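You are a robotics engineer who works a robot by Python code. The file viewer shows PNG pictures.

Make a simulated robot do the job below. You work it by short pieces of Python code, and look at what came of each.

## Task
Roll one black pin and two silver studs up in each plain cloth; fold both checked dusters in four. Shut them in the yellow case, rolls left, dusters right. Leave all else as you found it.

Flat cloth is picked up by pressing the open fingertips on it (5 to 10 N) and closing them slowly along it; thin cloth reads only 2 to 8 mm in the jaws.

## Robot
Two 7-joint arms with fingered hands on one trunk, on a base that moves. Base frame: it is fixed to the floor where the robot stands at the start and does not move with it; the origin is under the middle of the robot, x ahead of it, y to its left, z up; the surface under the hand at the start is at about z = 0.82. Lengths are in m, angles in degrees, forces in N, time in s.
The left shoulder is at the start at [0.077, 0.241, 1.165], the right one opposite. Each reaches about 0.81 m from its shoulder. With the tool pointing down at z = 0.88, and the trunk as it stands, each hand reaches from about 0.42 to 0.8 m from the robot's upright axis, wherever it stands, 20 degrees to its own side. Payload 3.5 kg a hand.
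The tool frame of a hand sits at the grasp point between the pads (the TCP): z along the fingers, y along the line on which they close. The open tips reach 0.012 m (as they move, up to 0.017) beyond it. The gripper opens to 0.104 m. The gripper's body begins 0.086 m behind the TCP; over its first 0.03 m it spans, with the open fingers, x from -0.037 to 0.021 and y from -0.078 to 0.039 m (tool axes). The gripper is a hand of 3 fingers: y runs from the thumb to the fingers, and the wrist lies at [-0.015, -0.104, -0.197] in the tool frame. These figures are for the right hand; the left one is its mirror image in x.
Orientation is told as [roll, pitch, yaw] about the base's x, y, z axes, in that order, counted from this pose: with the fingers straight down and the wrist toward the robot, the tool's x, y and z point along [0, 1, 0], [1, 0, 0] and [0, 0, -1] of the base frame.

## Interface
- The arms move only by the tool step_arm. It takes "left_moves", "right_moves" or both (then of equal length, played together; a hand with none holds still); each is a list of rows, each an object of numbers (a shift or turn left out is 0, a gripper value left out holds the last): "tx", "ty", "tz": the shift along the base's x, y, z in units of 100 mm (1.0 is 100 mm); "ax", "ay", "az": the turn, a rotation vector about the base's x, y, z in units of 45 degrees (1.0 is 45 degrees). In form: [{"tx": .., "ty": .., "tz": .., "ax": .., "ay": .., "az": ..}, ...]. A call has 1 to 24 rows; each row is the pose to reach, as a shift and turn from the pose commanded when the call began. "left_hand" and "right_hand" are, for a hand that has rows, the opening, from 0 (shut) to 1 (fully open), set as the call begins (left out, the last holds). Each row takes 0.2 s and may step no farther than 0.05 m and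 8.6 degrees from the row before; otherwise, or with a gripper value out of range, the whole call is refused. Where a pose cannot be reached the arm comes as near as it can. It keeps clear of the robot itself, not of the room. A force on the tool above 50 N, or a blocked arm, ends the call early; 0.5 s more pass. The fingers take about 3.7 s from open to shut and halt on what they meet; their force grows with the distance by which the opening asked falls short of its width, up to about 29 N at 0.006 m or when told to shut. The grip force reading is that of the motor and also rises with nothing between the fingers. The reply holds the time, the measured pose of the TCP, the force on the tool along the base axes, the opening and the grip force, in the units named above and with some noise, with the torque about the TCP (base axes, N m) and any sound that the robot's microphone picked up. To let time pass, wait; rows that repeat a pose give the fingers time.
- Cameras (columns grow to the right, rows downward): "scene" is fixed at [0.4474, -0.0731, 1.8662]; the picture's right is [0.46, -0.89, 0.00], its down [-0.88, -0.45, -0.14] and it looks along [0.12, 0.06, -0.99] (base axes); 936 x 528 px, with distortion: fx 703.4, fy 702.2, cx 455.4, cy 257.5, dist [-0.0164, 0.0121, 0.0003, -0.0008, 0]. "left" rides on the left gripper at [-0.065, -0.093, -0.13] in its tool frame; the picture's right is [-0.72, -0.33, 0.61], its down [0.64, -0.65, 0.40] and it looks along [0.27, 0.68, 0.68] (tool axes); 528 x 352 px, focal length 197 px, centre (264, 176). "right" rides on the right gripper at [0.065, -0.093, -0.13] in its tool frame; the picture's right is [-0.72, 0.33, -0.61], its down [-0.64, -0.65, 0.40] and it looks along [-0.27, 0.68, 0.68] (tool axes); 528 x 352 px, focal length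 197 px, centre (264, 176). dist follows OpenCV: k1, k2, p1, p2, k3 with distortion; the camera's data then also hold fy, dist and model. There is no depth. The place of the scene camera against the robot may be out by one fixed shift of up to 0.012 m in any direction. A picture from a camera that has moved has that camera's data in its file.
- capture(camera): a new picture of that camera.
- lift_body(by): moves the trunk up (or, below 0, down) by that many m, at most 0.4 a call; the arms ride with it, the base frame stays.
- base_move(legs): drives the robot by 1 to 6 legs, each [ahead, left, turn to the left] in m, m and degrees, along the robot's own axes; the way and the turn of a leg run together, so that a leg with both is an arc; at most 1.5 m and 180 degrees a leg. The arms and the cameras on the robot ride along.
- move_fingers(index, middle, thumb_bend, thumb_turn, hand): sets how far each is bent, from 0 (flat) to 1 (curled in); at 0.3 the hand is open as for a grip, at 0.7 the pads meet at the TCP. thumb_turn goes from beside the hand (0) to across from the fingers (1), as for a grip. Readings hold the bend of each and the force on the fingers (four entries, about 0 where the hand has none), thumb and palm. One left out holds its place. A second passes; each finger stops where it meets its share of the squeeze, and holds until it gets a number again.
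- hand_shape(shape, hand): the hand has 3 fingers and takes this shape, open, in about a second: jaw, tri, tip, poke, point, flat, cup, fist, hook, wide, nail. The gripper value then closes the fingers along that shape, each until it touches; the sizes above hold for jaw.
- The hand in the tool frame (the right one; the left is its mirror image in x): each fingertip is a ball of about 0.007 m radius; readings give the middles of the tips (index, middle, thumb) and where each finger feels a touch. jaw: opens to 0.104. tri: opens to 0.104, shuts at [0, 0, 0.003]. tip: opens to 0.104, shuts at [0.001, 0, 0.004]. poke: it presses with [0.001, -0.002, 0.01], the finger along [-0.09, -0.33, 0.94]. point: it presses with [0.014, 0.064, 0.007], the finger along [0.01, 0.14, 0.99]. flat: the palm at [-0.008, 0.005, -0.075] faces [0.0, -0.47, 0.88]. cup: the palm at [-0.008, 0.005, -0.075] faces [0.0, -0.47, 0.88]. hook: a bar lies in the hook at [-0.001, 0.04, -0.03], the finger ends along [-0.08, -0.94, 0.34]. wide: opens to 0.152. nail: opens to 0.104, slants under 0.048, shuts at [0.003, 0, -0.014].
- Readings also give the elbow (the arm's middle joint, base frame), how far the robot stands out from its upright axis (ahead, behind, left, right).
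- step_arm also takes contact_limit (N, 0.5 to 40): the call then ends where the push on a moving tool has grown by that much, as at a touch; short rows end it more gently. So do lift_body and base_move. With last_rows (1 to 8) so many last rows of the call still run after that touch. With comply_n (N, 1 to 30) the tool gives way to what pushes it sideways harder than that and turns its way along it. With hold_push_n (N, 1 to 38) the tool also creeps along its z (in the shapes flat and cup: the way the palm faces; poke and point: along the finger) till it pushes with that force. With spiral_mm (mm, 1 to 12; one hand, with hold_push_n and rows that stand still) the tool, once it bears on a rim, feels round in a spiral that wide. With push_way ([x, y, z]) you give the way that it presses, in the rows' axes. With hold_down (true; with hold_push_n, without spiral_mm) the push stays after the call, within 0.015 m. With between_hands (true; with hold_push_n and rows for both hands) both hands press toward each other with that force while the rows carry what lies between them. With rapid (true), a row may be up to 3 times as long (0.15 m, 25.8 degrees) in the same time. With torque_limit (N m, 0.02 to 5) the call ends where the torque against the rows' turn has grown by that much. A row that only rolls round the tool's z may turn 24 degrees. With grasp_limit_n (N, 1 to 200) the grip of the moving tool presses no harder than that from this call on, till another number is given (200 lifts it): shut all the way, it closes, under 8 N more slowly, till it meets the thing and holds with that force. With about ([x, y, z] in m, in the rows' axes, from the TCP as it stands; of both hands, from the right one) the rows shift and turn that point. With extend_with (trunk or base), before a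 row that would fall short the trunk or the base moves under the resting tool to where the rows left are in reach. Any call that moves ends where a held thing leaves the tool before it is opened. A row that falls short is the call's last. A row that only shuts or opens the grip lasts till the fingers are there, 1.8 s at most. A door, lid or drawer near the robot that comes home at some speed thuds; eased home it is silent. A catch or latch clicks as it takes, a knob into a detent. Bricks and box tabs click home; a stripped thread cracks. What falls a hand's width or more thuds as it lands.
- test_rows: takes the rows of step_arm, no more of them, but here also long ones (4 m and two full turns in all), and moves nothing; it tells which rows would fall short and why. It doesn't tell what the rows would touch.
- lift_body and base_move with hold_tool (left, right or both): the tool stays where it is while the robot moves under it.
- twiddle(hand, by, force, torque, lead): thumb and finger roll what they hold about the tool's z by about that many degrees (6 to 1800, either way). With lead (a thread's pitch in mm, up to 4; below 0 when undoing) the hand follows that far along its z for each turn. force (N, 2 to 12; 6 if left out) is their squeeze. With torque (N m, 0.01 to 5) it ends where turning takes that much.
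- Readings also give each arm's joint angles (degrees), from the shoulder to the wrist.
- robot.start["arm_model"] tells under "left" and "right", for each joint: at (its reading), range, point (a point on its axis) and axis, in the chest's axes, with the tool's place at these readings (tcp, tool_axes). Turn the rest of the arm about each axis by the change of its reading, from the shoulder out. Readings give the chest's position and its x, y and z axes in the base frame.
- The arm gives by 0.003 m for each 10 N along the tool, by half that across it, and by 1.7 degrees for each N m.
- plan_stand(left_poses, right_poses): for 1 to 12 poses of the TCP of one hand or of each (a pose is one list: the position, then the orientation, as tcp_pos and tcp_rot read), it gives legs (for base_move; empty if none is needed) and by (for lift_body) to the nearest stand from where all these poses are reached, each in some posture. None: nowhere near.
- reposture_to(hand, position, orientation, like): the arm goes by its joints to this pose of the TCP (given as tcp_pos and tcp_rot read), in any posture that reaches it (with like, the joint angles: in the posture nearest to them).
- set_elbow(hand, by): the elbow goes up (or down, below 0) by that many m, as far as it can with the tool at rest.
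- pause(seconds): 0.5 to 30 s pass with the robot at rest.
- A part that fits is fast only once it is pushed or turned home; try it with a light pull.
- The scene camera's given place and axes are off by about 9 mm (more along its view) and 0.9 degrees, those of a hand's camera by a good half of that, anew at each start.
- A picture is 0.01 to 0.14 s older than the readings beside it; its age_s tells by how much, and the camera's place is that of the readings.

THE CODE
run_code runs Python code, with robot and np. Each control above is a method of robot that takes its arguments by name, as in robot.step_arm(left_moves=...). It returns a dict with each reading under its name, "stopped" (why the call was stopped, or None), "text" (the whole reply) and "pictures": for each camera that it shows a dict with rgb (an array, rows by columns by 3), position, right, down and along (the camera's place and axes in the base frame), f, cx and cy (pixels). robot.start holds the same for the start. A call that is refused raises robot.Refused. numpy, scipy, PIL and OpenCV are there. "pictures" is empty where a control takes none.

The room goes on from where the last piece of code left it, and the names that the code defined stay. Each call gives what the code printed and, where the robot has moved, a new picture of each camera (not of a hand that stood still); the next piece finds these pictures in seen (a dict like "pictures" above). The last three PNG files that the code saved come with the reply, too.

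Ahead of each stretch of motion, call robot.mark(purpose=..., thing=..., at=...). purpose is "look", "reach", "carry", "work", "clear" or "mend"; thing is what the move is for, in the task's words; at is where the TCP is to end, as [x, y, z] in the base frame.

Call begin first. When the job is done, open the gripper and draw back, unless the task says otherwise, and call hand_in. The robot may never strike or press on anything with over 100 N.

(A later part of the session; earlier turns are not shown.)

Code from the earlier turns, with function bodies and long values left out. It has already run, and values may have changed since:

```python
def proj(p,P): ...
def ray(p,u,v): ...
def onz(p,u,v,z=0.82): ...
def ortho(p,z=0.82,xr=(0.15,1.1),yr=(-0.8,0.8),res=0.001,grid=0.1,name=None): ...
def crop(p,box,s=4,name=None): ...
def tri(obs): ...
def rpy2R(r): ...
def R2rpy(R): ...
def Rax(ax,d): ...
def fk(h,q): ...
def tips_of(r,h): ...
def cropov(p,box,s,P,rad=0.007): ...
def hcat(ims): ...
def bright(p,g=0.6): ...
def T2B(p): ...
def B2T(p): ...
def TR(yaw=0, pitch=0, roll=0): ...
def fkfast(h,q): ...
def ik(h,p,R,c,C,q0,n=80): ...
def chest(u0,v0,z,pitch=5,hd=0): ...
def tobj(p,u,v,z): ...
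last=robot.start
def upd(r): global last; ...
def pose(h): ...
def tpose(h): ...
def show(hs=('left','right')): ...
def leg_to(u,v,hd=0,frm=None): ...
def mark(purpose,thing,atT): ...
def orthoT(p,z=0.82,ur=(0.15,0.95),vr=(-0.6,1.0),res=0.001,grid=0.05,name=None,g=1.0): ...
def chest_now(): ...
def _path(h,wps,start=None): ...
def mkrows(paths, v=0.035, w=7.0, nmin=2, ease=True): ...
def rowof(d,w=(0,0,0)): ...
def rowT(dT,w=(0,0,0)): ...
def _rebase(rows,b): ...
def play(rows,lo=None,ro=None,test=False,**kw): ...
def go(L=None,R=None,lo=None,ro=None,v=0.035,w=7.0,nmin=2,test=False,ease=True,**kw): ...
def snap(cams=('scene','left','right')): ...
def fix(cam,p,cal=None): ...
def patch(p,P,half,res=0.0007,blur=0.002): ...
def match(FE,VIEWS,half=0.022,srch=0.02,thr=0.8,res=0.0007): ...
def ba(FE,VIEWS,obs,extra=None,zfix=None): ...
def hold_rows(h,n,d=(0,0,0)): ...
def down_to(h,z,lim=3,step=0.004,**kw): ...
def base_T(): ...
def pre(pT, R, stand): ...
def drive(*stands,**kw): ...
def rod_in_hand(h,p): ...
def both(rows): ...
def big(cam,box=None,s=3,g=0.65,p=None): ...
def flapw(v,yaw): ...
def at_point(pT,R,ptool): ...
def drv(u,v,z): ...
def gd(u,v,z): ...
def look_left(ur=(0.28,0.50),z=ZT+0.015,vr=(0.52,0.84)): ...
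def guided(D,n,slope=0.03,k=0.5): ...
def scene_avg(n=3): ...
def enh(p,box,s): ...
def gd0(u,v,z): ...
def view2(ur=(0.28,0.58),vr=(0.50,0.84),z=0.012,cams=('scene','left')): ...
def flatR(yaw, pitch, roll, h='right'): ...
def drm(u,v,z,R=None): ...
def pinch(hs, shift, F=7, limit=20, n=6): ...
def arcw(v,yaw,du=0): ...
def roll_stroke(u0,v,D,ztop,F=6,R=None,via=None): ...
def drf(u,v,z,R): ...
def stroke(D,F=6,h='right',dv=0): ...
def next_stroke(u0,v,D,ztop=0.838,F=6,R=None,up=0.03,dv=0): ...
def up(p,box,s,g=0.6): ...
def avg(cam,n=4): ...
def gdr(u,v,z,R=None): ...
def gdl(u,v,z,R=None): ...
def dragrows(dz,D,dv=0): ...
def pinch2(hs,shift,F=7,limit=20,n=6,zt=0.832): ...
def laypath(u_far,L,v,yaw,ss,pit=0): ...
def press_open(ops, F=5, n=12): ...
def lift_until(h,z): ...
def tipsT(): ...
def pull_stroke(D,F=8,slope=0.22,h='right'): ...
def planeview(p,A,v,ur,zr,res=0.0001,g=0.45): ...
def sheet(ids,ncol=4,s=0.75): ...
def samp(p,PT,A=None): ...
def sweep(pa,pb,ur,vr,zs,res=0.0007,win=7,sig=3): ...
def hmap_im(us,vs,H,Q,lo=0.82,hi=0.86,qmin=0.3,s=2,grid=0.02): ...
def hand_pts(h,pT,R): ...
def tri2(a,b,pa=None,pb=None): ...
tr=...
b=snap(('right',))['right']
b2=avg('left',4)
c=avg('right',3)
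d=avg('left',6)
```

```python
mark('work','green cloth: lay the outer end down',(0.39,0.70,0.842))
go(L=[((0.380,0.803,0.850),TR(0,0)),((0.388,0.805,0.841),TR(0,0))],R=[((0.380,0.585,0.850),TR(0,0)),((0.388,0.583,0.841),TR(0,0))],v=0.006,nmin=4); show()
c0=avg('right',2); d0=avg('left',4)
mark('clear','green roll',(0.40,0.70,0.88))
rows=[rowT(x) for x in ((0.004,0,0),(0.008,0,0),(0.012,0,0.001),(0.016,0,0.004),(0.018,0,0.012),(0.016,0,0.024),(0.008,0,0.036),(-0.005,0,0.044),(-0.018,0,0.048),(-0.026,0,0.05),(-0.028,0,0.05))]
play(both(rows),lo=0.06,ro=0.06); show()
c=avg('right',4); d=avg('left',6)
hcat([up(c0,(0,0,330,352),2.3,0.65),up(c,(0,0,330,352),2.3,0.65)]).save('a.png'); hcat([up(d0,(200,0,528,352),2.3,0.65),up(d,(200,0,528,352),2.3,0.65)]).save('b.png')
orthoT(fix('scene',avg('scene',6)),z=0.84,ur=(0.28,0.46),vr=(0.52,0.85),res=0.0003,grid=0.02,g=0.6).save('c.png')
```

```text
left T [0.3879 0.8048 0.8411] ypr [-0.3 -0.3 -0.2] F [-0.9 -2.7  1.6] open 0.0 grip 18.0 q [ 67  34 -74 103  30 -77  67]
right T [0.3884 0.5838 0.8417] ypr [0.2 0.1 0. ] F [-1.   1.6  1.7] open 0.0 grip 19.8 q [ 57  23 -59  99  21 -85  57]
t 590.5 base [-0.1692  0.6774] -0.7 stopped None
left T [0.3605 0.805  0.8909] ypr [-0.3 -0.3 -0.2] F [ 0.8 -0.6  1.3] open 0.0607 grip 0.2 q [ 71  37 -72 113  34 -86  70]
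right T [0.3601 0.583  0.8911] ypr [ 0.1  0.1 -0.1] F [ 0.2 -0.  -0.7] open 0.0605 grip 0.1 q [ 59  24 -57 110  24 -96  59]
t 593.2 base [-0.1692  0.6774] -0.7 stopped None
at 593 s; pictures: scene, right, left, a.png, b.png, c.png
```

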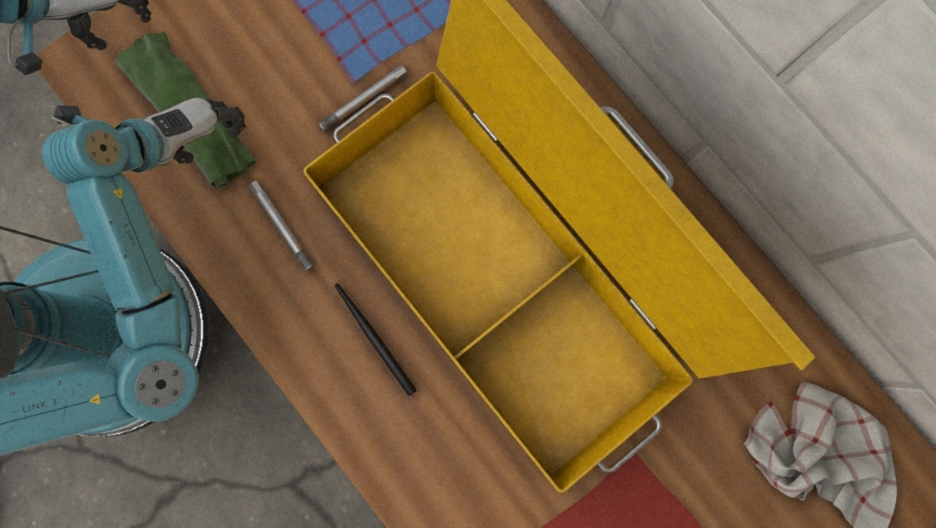

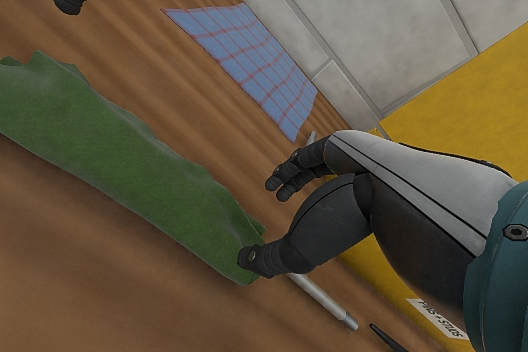

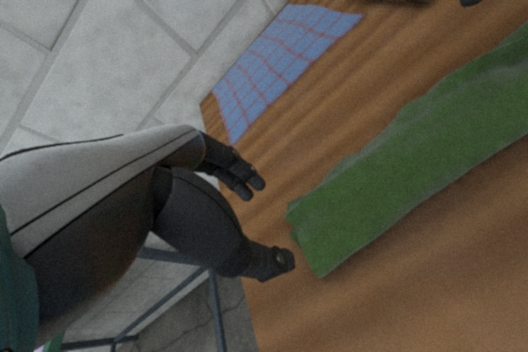

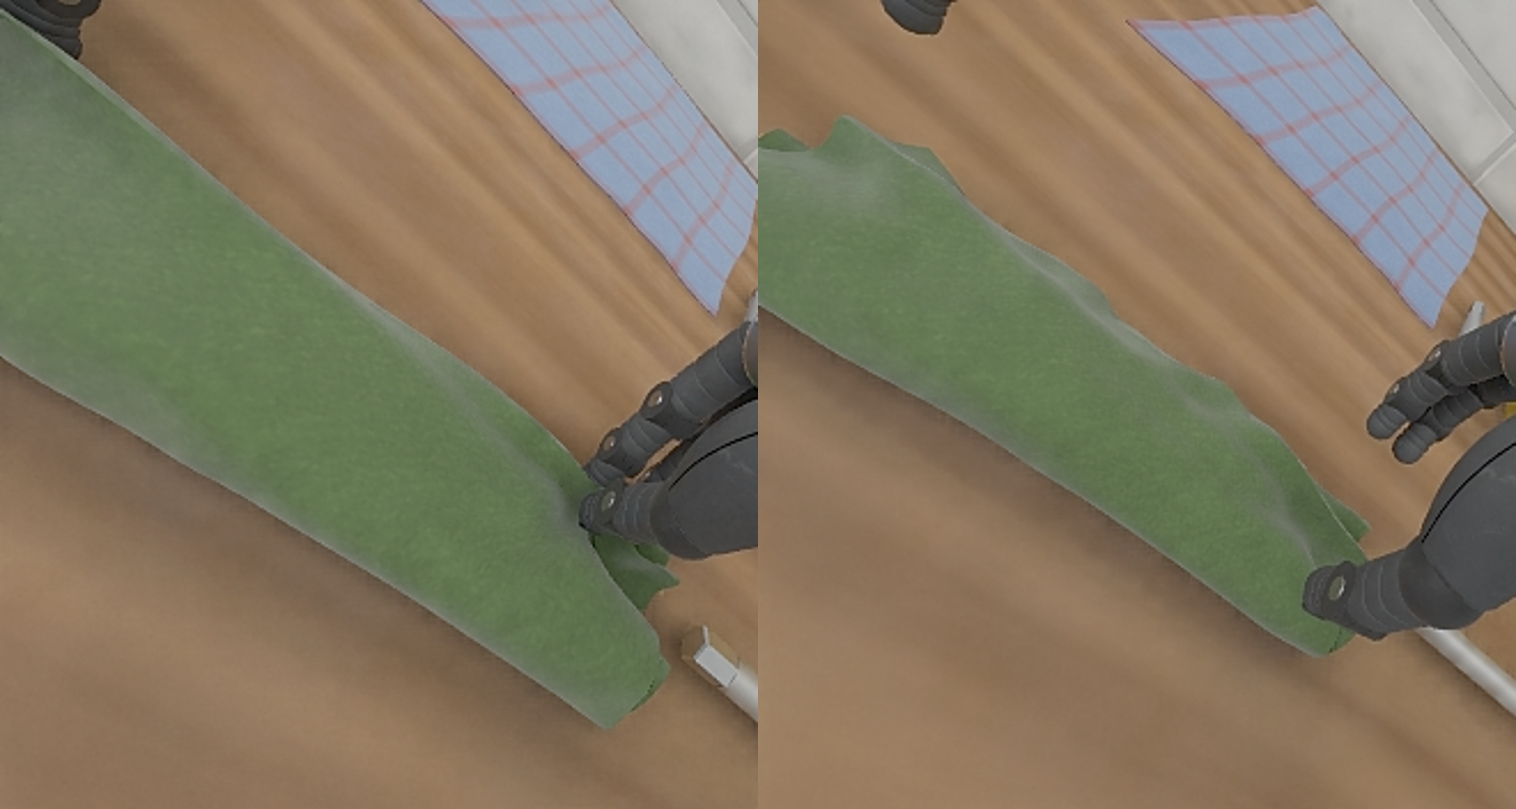

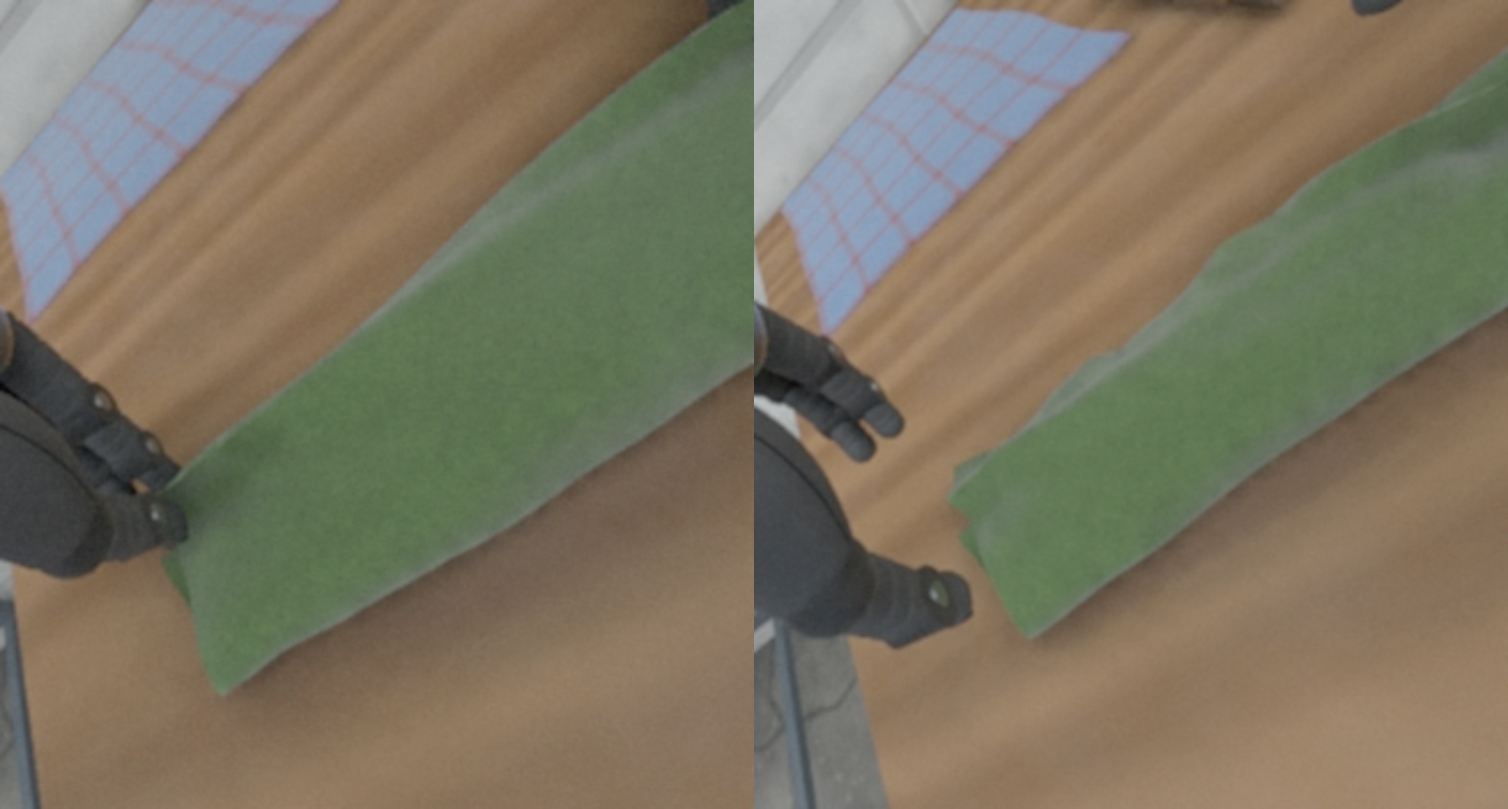

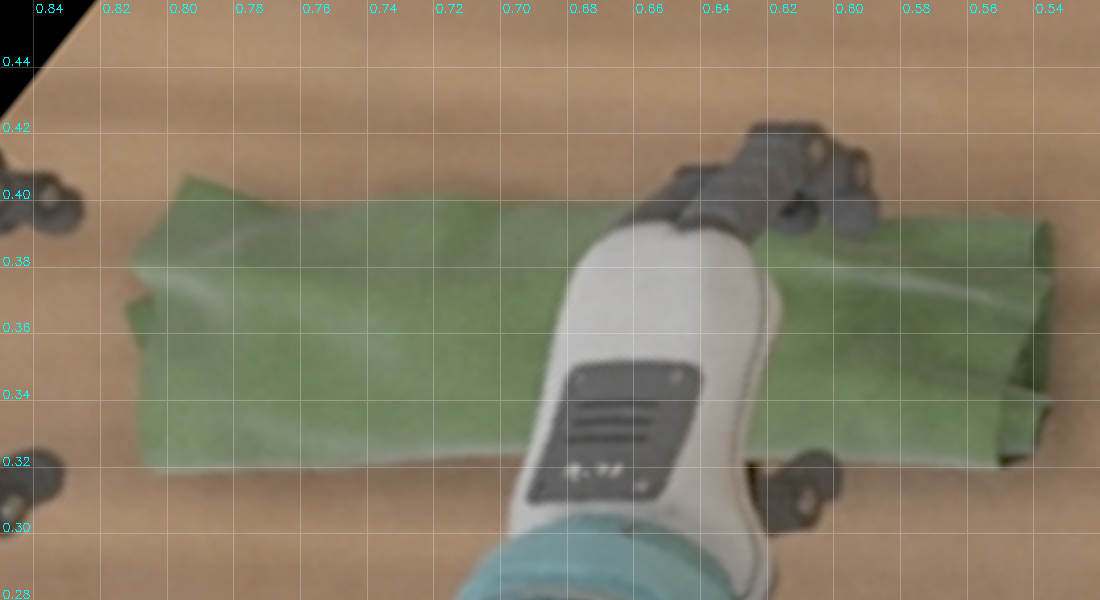

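```python
for h in ('left','right'):
    print(h,(B2T(tips_of(last,h))-tpose(h)[0]).round(4).tolist())
print([k for k in last.keys()])
ps_=avg('scene',8); sf=fix('scene',ps_)
a=orthoT(sf,z=0.945,ur=(0.40,0.72),vr=(-0.16,0.52),res=0.0005,grid=0.02,g=0.7); a.save('a.png')
b=orthoT(sf,z=0.823,ur=(0.40,0.72),vr=(-0.16,0.52),res=0.0005,grid=0.02,g=0.7); b.save('b.png')
print(B2T(sf['position']))
```

```text
left [[0.0372, -0.0059, -0.003], [0.0372, 0.0112, -0.0036], [-0.0376, -0.0004, -0.003]]
right [[0.0364, 0.0061, -0.0046], [0.0369, -0.0107, -0.0042], [-0.0373, 0.0003, -0.0028]]
['stopped', 'text', 'clock', 'left_tcp_pos', 'left_tcp_rot', 'left_contact_force', 'left_wrist_torque', 'left_opening', 'left_grip_force', 'left_shape', 'left_bend', 'left_finger forces', 'left_fingertips', 'left_joint angles', 'left_elbow', 'right_tcp_pos', 'right_tcp_rot', 'right_contact_force', 'right_wrist_torque', 'right_opening', 'right_grip_force', 'right_shape', 'right_bend', 'right_finger forces', 'right_fingertips', 'right_joint angles', 'right_elbow', "left joints allow a turn about the tool's z of", "right joints allow a turn about the tool's z of", 'trunk travel left (down, up)', 'robot x, y, heading', 'stands out', 'chest position', 'chest axes', 'pictures']
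[0.4389 0.1127 1.8752]
at 593 s; pictures: a.png, b.png
```

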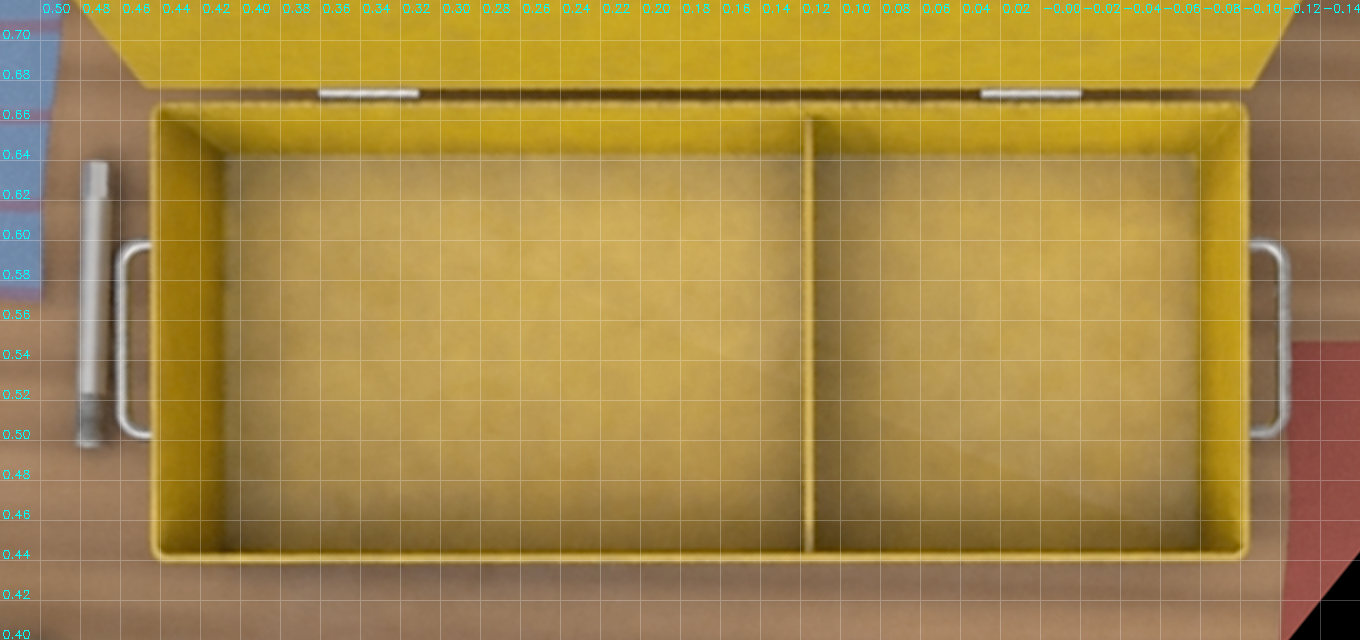

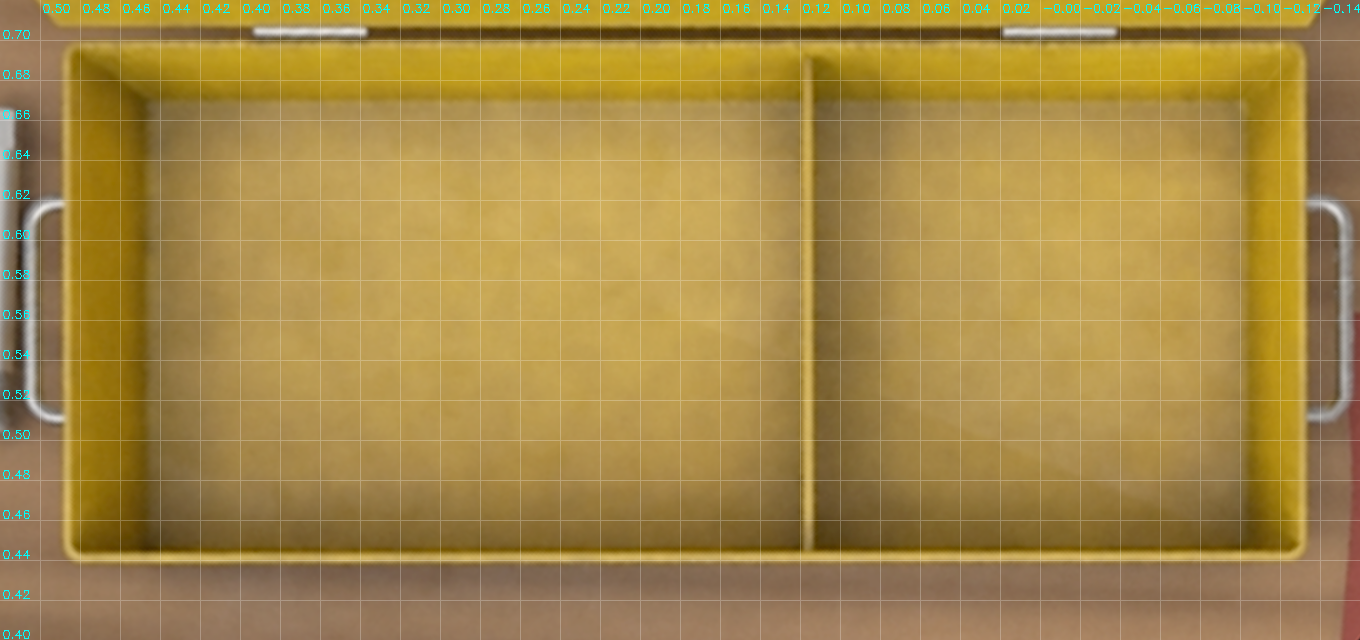

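```python
mark('reach','green roll, both ends',(0.359,0.675,0.833))
go(L=[((0.361,0.792,0.86),TR(0,0)),((0.361,0.791,0.838),TR(0,0))],R=[((0.358,0.560,0.86),TR(0,0)),((0.358,0.559,0.838),TR(0,0))],lo=0.094,ro=0.088,v=0.012,nmin=8); show()
a=avg('right',2); a2=avg('left',4)
hcat([up(a2,(180,60,450,352),2.6,0.65),up(a,(80,60,350,352),2.6,0.65)]).save('a.png')
```

```text
left T [0.3606 0.7909 0.8376] ypr [ 0.2  0.4 -0.3] F [-0.7 -0.5  1.8] open 0.0961 grip 0.0 q [ 66  33 -74 108  28 -82  71]
right T [0.3584 0.5592 0.8376] ypr [ 0.1  0.1 -0.1] F [ 0.3  0.3 -0.2] open 0.0893 grip 0.0 q [ 53  29 -58 108  21 -87  59]
t 595.2 base [-0.1692  0.6774] -0.7 stopped None
at 595 s; pictures: scene, right, left, a.png
```

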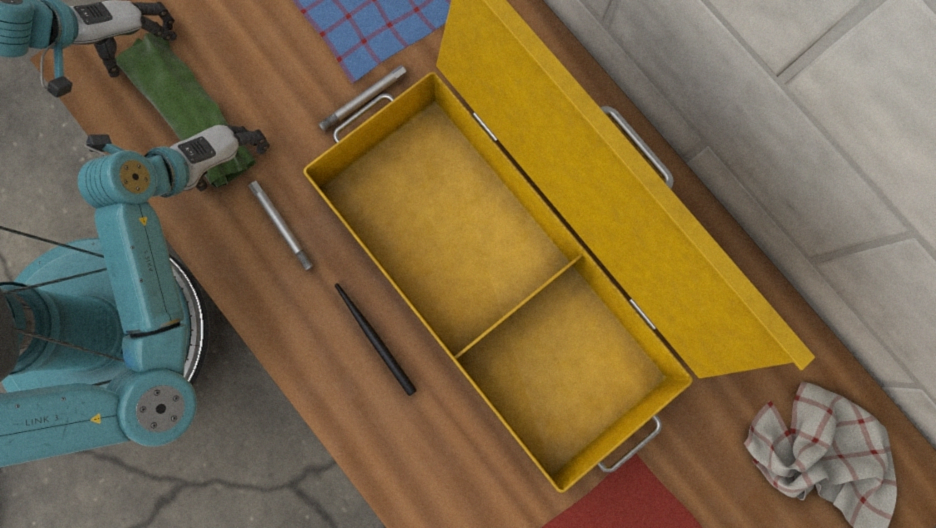

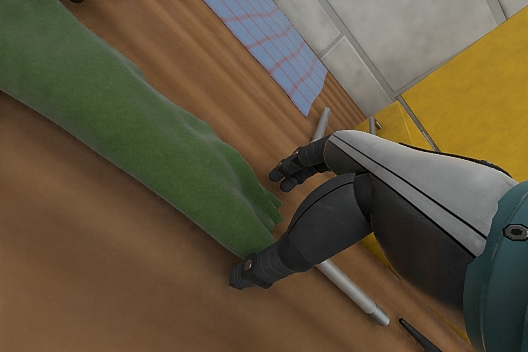

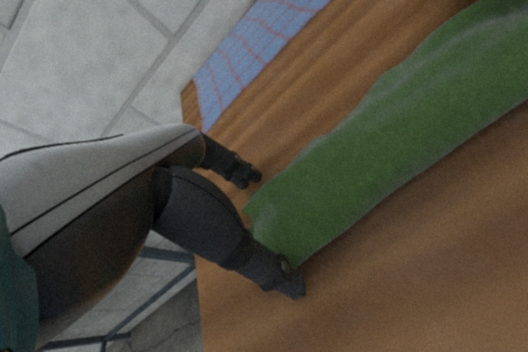

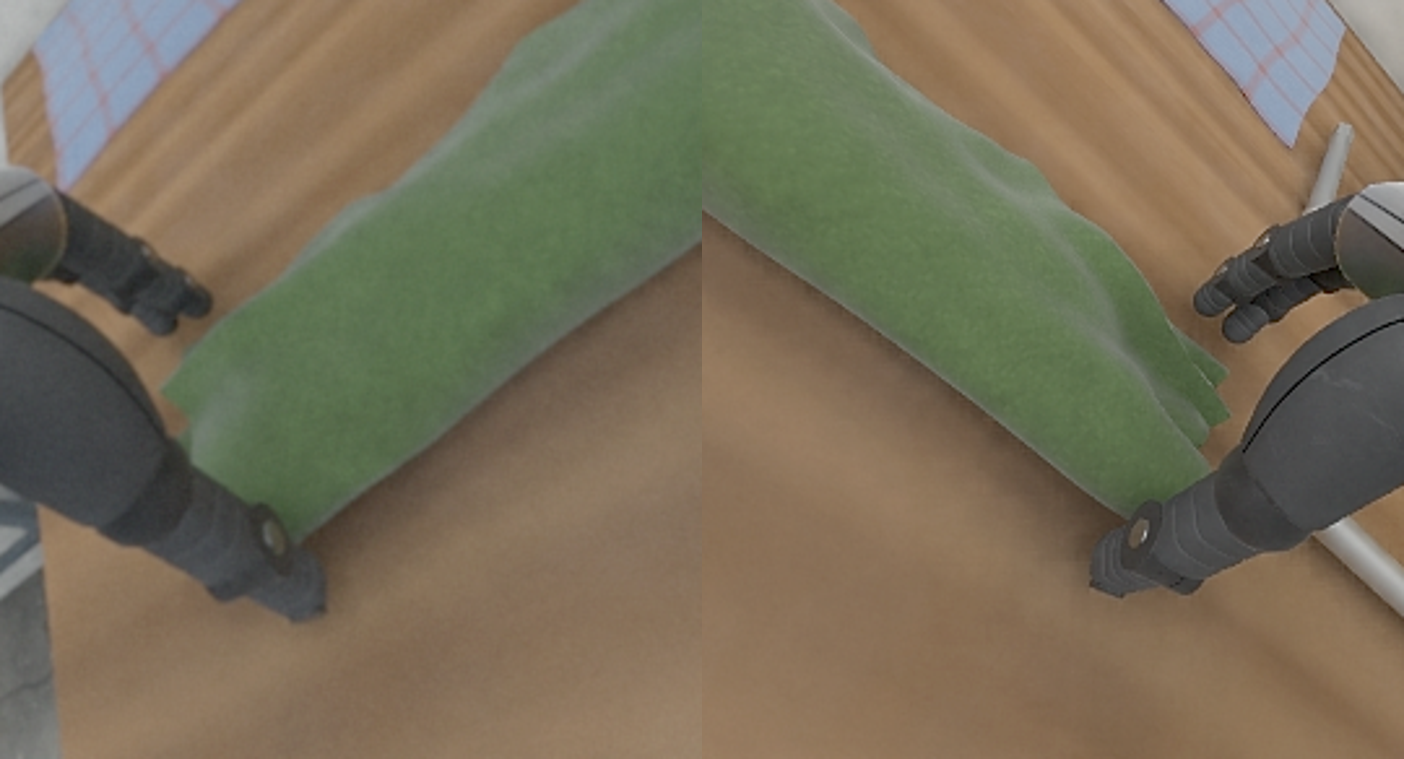

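```python
mark('reach','green roll, both ends',(0.359,0.675,0.833))
def cl_rows(dv,dz,du,n=19):
    o=[]
    for i in range(n):
        f=min(1,(i+1)/2); g=np.clip((i-2)/13,0,1)
        o.append(rowT((du*g,dv*f,dz*f)))
    return o
play({'left':cl_rows(-0.003,-0.005,-0.009),'right':cl_rows(0.001,-0.005,-0.004)},lo=0,ro=0,grasp_limit_n=200); show(); tipsT()
a=avg('right',2); a2=avg('left',4)
hcat([up(a2,(180,0,480,352),2.4,0.65),up(a,(50,0,350,352),2.4,0.65)]).save('a.png')
```

```text
left T [0.3515 0.7885 0.8329] ypr [ 0.2  0.4 -0.3] F [-0.2 -0.2  2.4] open 0.0299 grip 0.3 q [ 64  33 -75 109  27 -82  72]
right T [0.3544 0.5605 0.8341] ypr [0.1 0.  0. ] F [1.8 0.2 2.8] open 0.0 grip 28.8 q [ 53  29 -59 109  20 -86  60]
t 599.5 base [-0.1692  0.6774] -0.7 stopped None
left [[0.4063, 0.783, 0.8289], [0.3338, 0.7874, 0.8292]] [0.0, 0.3, 0.0, 0.0, 0.1, 0.1]
right [[0.3569, 0.5662, 0.8307], [0.3395, 0.5597, 0.8314]] [0.1, 0.0, 0.2, 0.0, 0.0, 0.1]
at 600 s; pictures: scene, right, left, a.png
```

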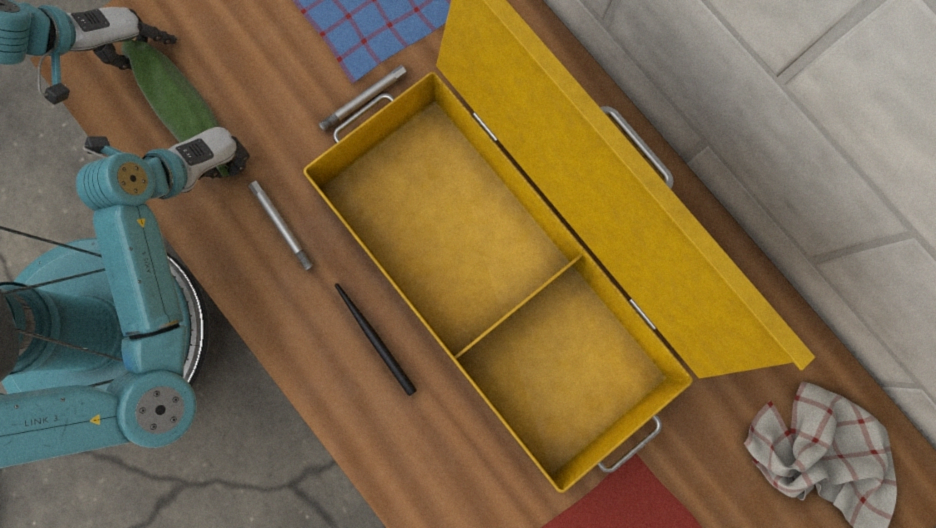

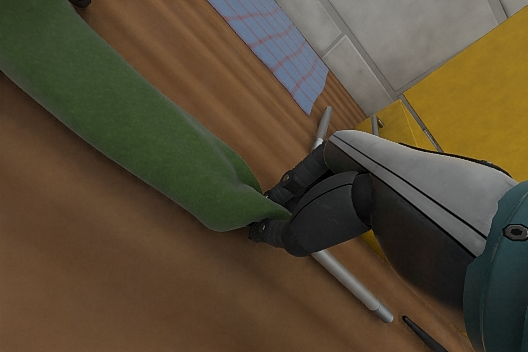

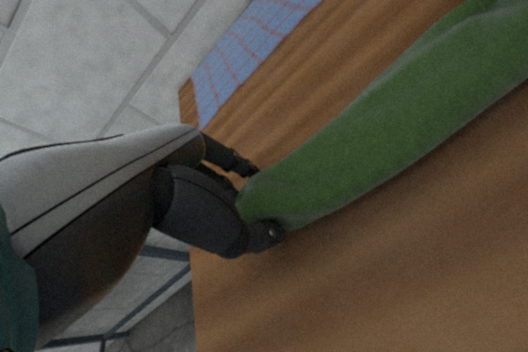

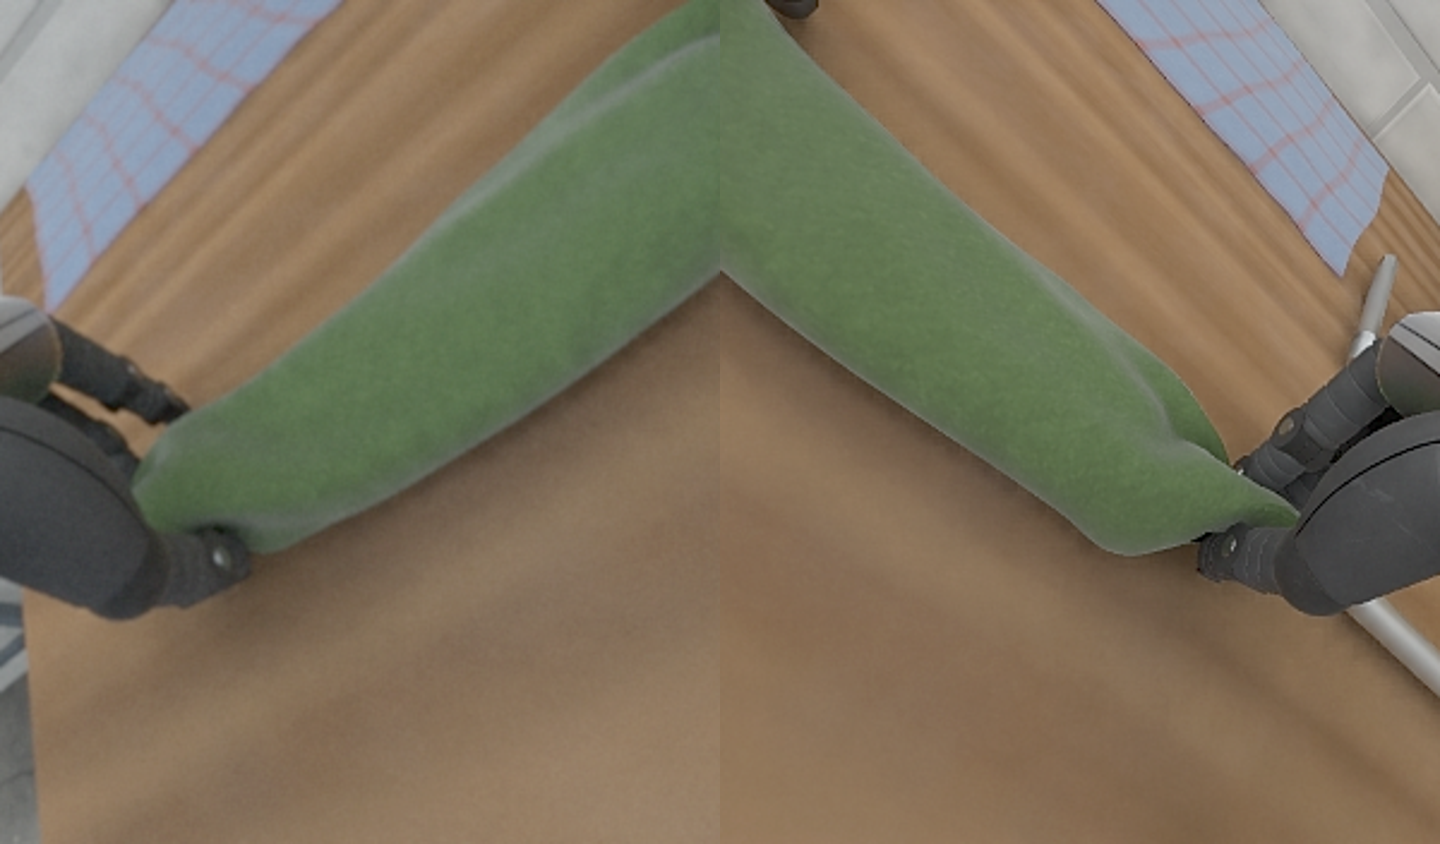

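```python
print(B2T(tips_of(last,'left')).round(4), last['left_bend'])
play({'left':[rowT((0,0,0.0012))]*10},lo=0,grasp_limit_n=200); show(); print(B2T(tips_of(last,'left')).round(4), last['left_bend'],last['left_finger forces'])
a=avg('right',2); a2=avg('left',4)
hcat([up(a2,(180,0,480,352),2.4,0.65),up(a,(0,0,350,352),2.4,0.65)]).save('a.png')
```

```text
[[0.4063 0.783  0.8289]
 [0.3511 0.7995 0.8284]
 [0.3338 0.7874 0.8292]] [0.33, 0.71, 0.64, 1.0]
left T [0.352  0.7881 0.8338] ypr [ 0.2  0.3 -0.3] F [ 0.5 -0.7  0.5] open 0.0189 grip 28.9 q [ 65  33 -75 109  27 -82  72]
right T [0.3544 0.5607 0.834 ] ypr [0.2 0.  0. ] F [1.1 0.3 3.1] open 0.0 grip 29.1 q [ 53  29 -59 109  20 -86  60]
t 602.1 base [-0.1692  0.6774] -0.7 stopped None
[[0.3856 0.7835 0.8279]
 [0.3432 0.7979 0.8345]
 [0.3632 0.78   0.8398]] [0.49, 0.75, 0.79, 1.0] [1.4, 0.0, 0.0, 0.0, 0.0, 0.0]
at 602 s; pictures: scene, left, a.png
```

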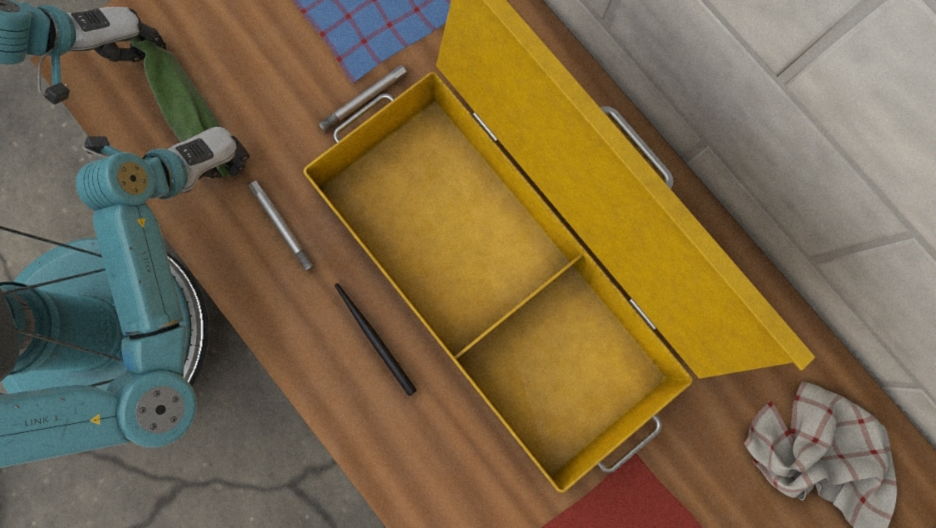

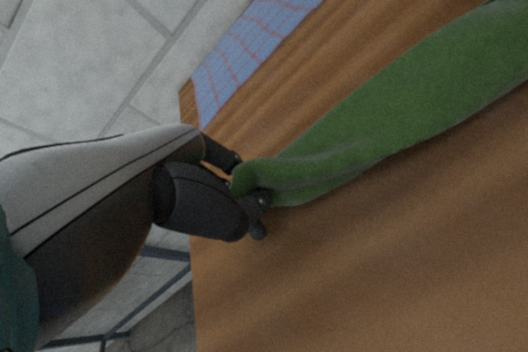

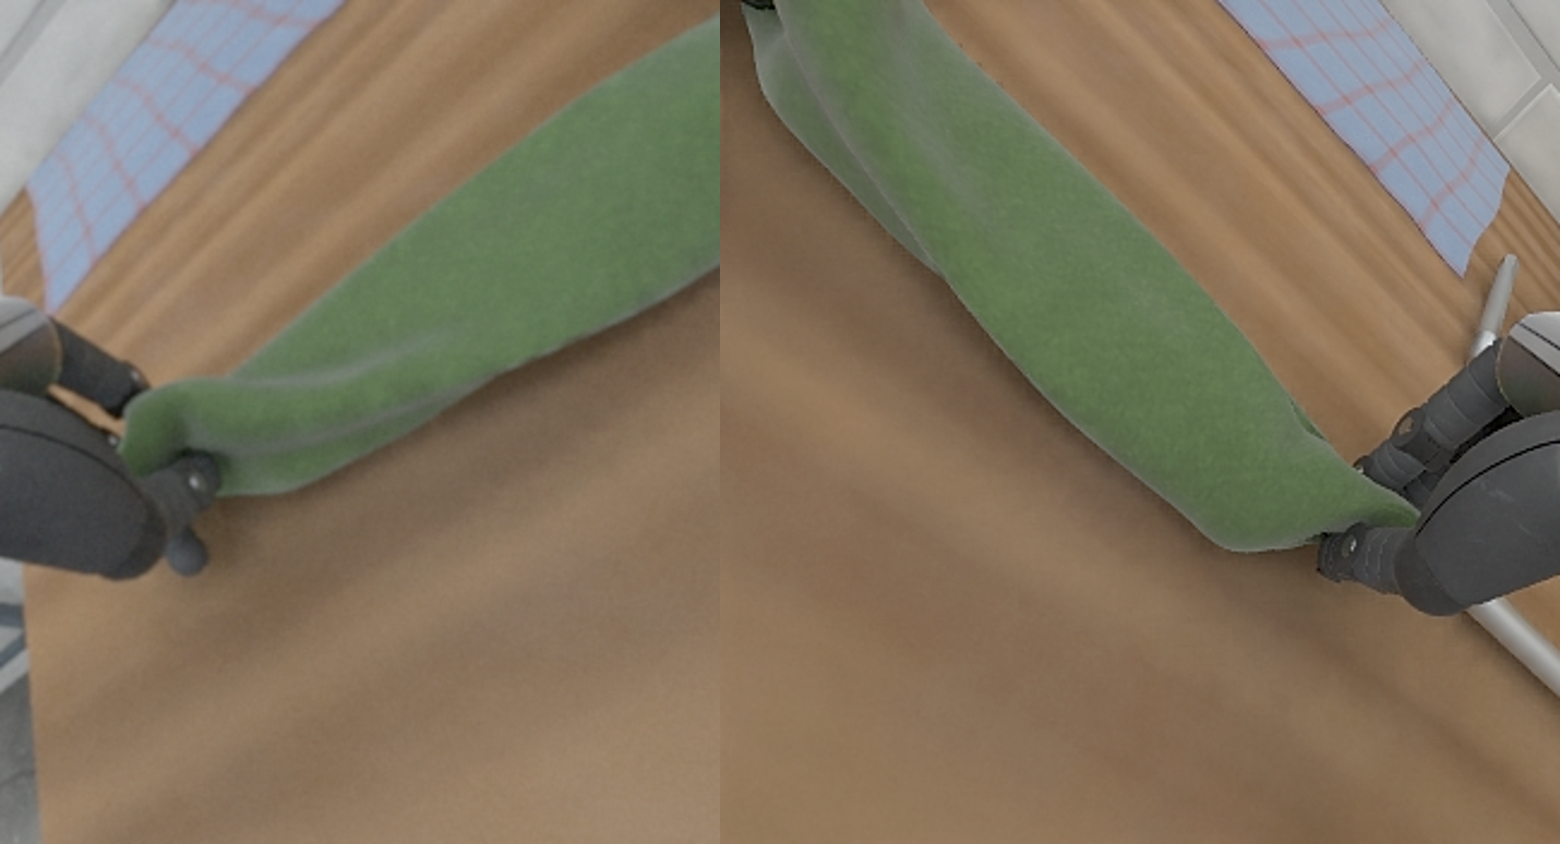

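```python
mark('mend','green roll, left end: grip anew',(0.358,0.781,0.836))
go(L=[((0.356,0.788,0.836),TR(0,0))],lo=0.055,nmin=11); show(['left']); print(B2T(tips_of(last,'left')).round(4), last['left_bend'])
a=avg('right',2); a2=avg('left',6)
hcat([up(a2,(180,60,420,300),3.2,0.65),up(a,(0,0,240,240),3.2,0.65)]).save('a.png')
hcat([orthoT(fix('scene',avg('scene',8)),z=0.835,ur=(0.29,0.43),vr=(0.70,0.85),res=0.0002,grid=0.02,g=0.6),orthoT(fix('left',a2),z=0.835,ur=(0.29,0.43),vr=(0.70,0.85),res=0.0002,grid=0.02,g=0.6)]).save('b.png')
```

```text
left T [0.3557 0.7882 0.8354] ypr [0.2 0.  0.1] F [-0.9 -0.   0.9] open 0.0547 grip 0.0 q [ 66  33 -76 108  27 -82  73]
t 605.1 base [-0.1692  0.6774] -0.7 stopped None
[[0.3901 0.7817 0.8303]
 [0.3907 0.7995 0.8309]
 [0.3192 0.7885 0.8319]] [0.49, 0.49, 0.49, 1.0]
at 605 s; pictures: scene, left, a.png, b.png
```

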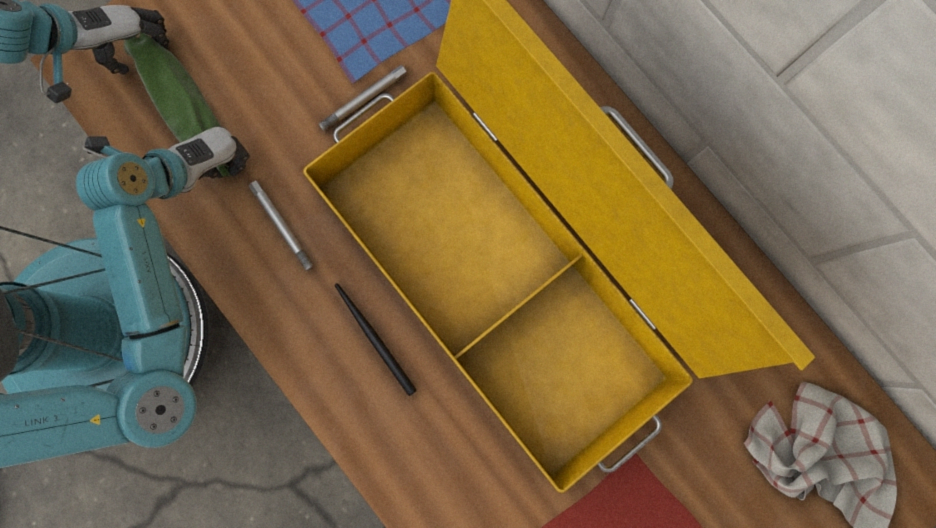

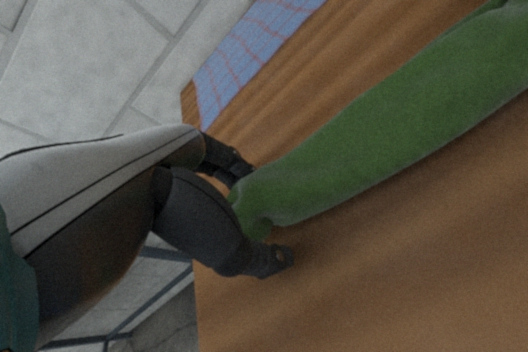

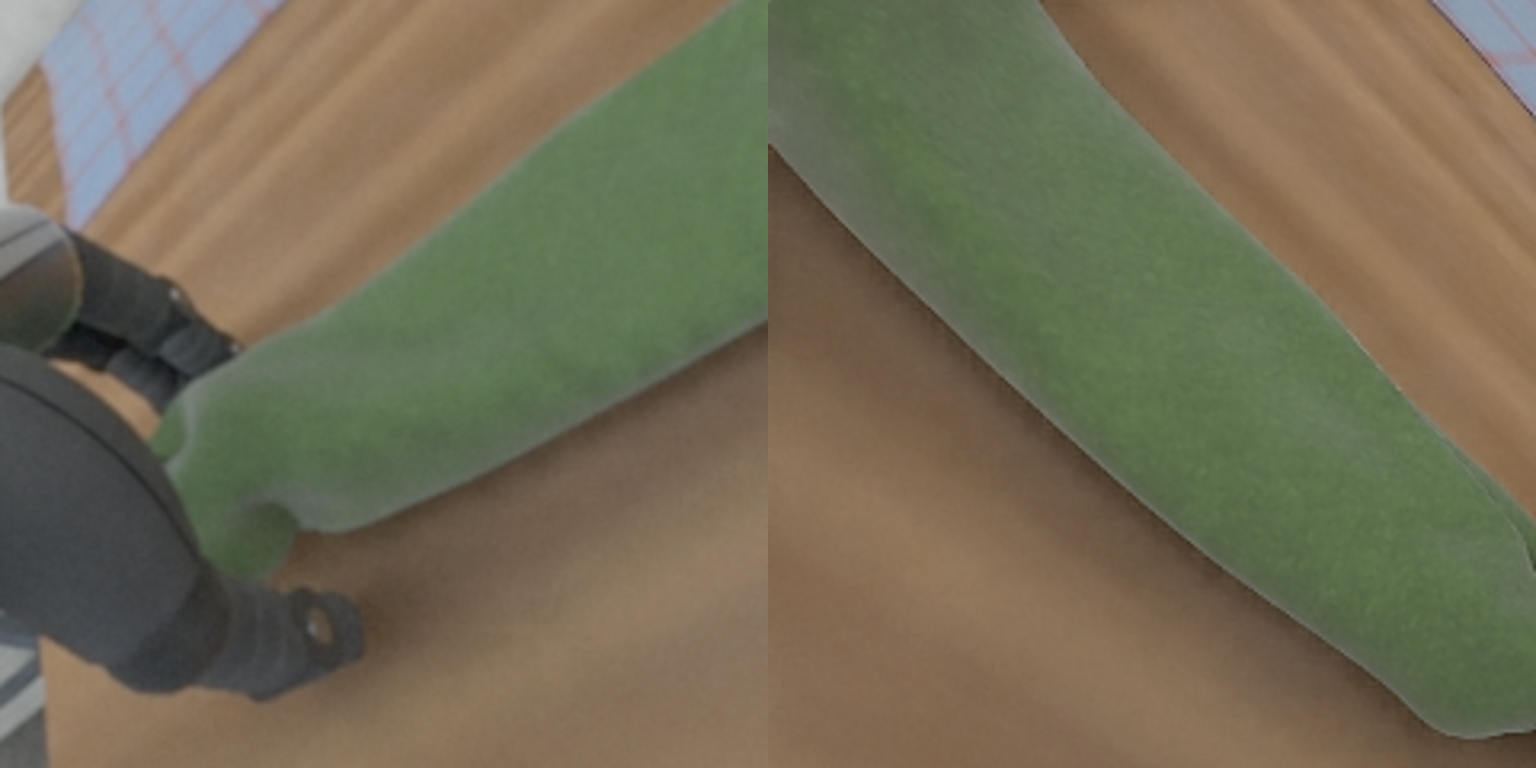

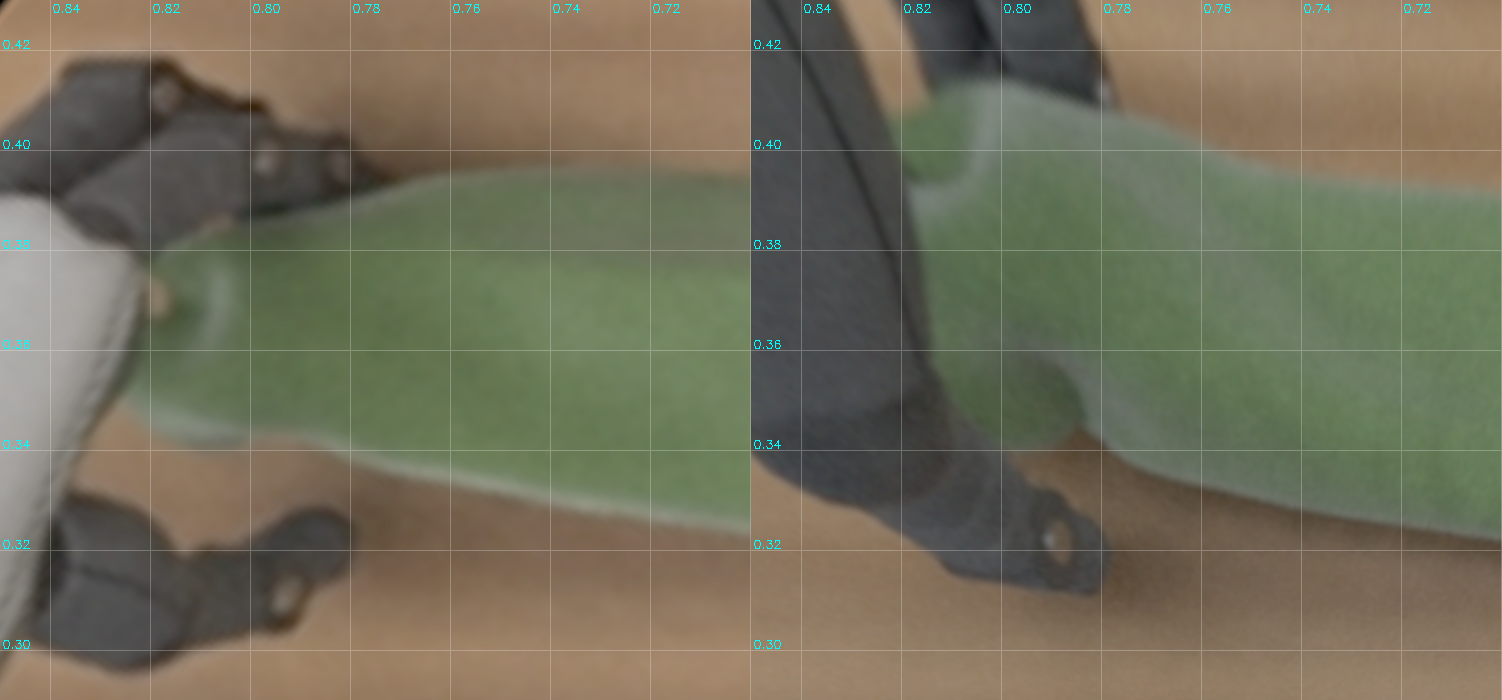

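```python
play({'left':[rowT((0.005*min(1,(i+1)/5),-0.004*min(1,(i+1)/2),0.0015*min(1,(i+1)/3))) for i in range(12)]},lo=0,grasp_limit_n=200); show(); print(B2T(tips_of(last,'left')).round(4), last['left_bend'],last['left_finger forces']); print(B2T(tips_of(last,'right')).round(4), last['right_bend'])
a=avg('right',2); a2=avg('left',6)
hcat([up(a2,(180,60,420,300),3.2,0.65),up(a,(100,60,340,300),3.2,0.65)]).save('a.png')
orthoT(fix('scene',avg('scene',8)),z=0.835,ur=(0.29,0.43),vr=(0.52,0.85),res=0.00025,grid=0.02,g=0.6).save('b.png')
```

```text
left T [0.3612 0.784  0.8381] ypr [0.2 0.  0.1] F [ 0.6 -1.2  2.9] open 0.0 grip 29.6 q [ 66  32 -76 107  28 -82  72]
right T [0.3545 0.5603 0.8341] ypr [0.1 0.  0. ] F [ 1.2 -0.1  2.7] open 0.0 grip 29.2 q [ 53  29 -59 109  20 -86  60]
t 608.0 base [-0.1692  0.6774] -0.7 stopped None
[[0.3667 0.7776 0.8329]
 [0.3638 0.7941 0.8353]
 [0.3501 0.7831 0.8352]] [0.69, 0.71, 0.67, 1.0] [0.1, 0.0, 0.1, 0.0, 0.1, 0.1]
[[0.357  0.566  0.8307]
 [0.3562 0.5497 0.8288]
 [0.3394 0.5605 0.8303]] [0.69, 0.71, 0.66, 1.0]
at 609 s; pictures: scene, left, a.png, b.png
```

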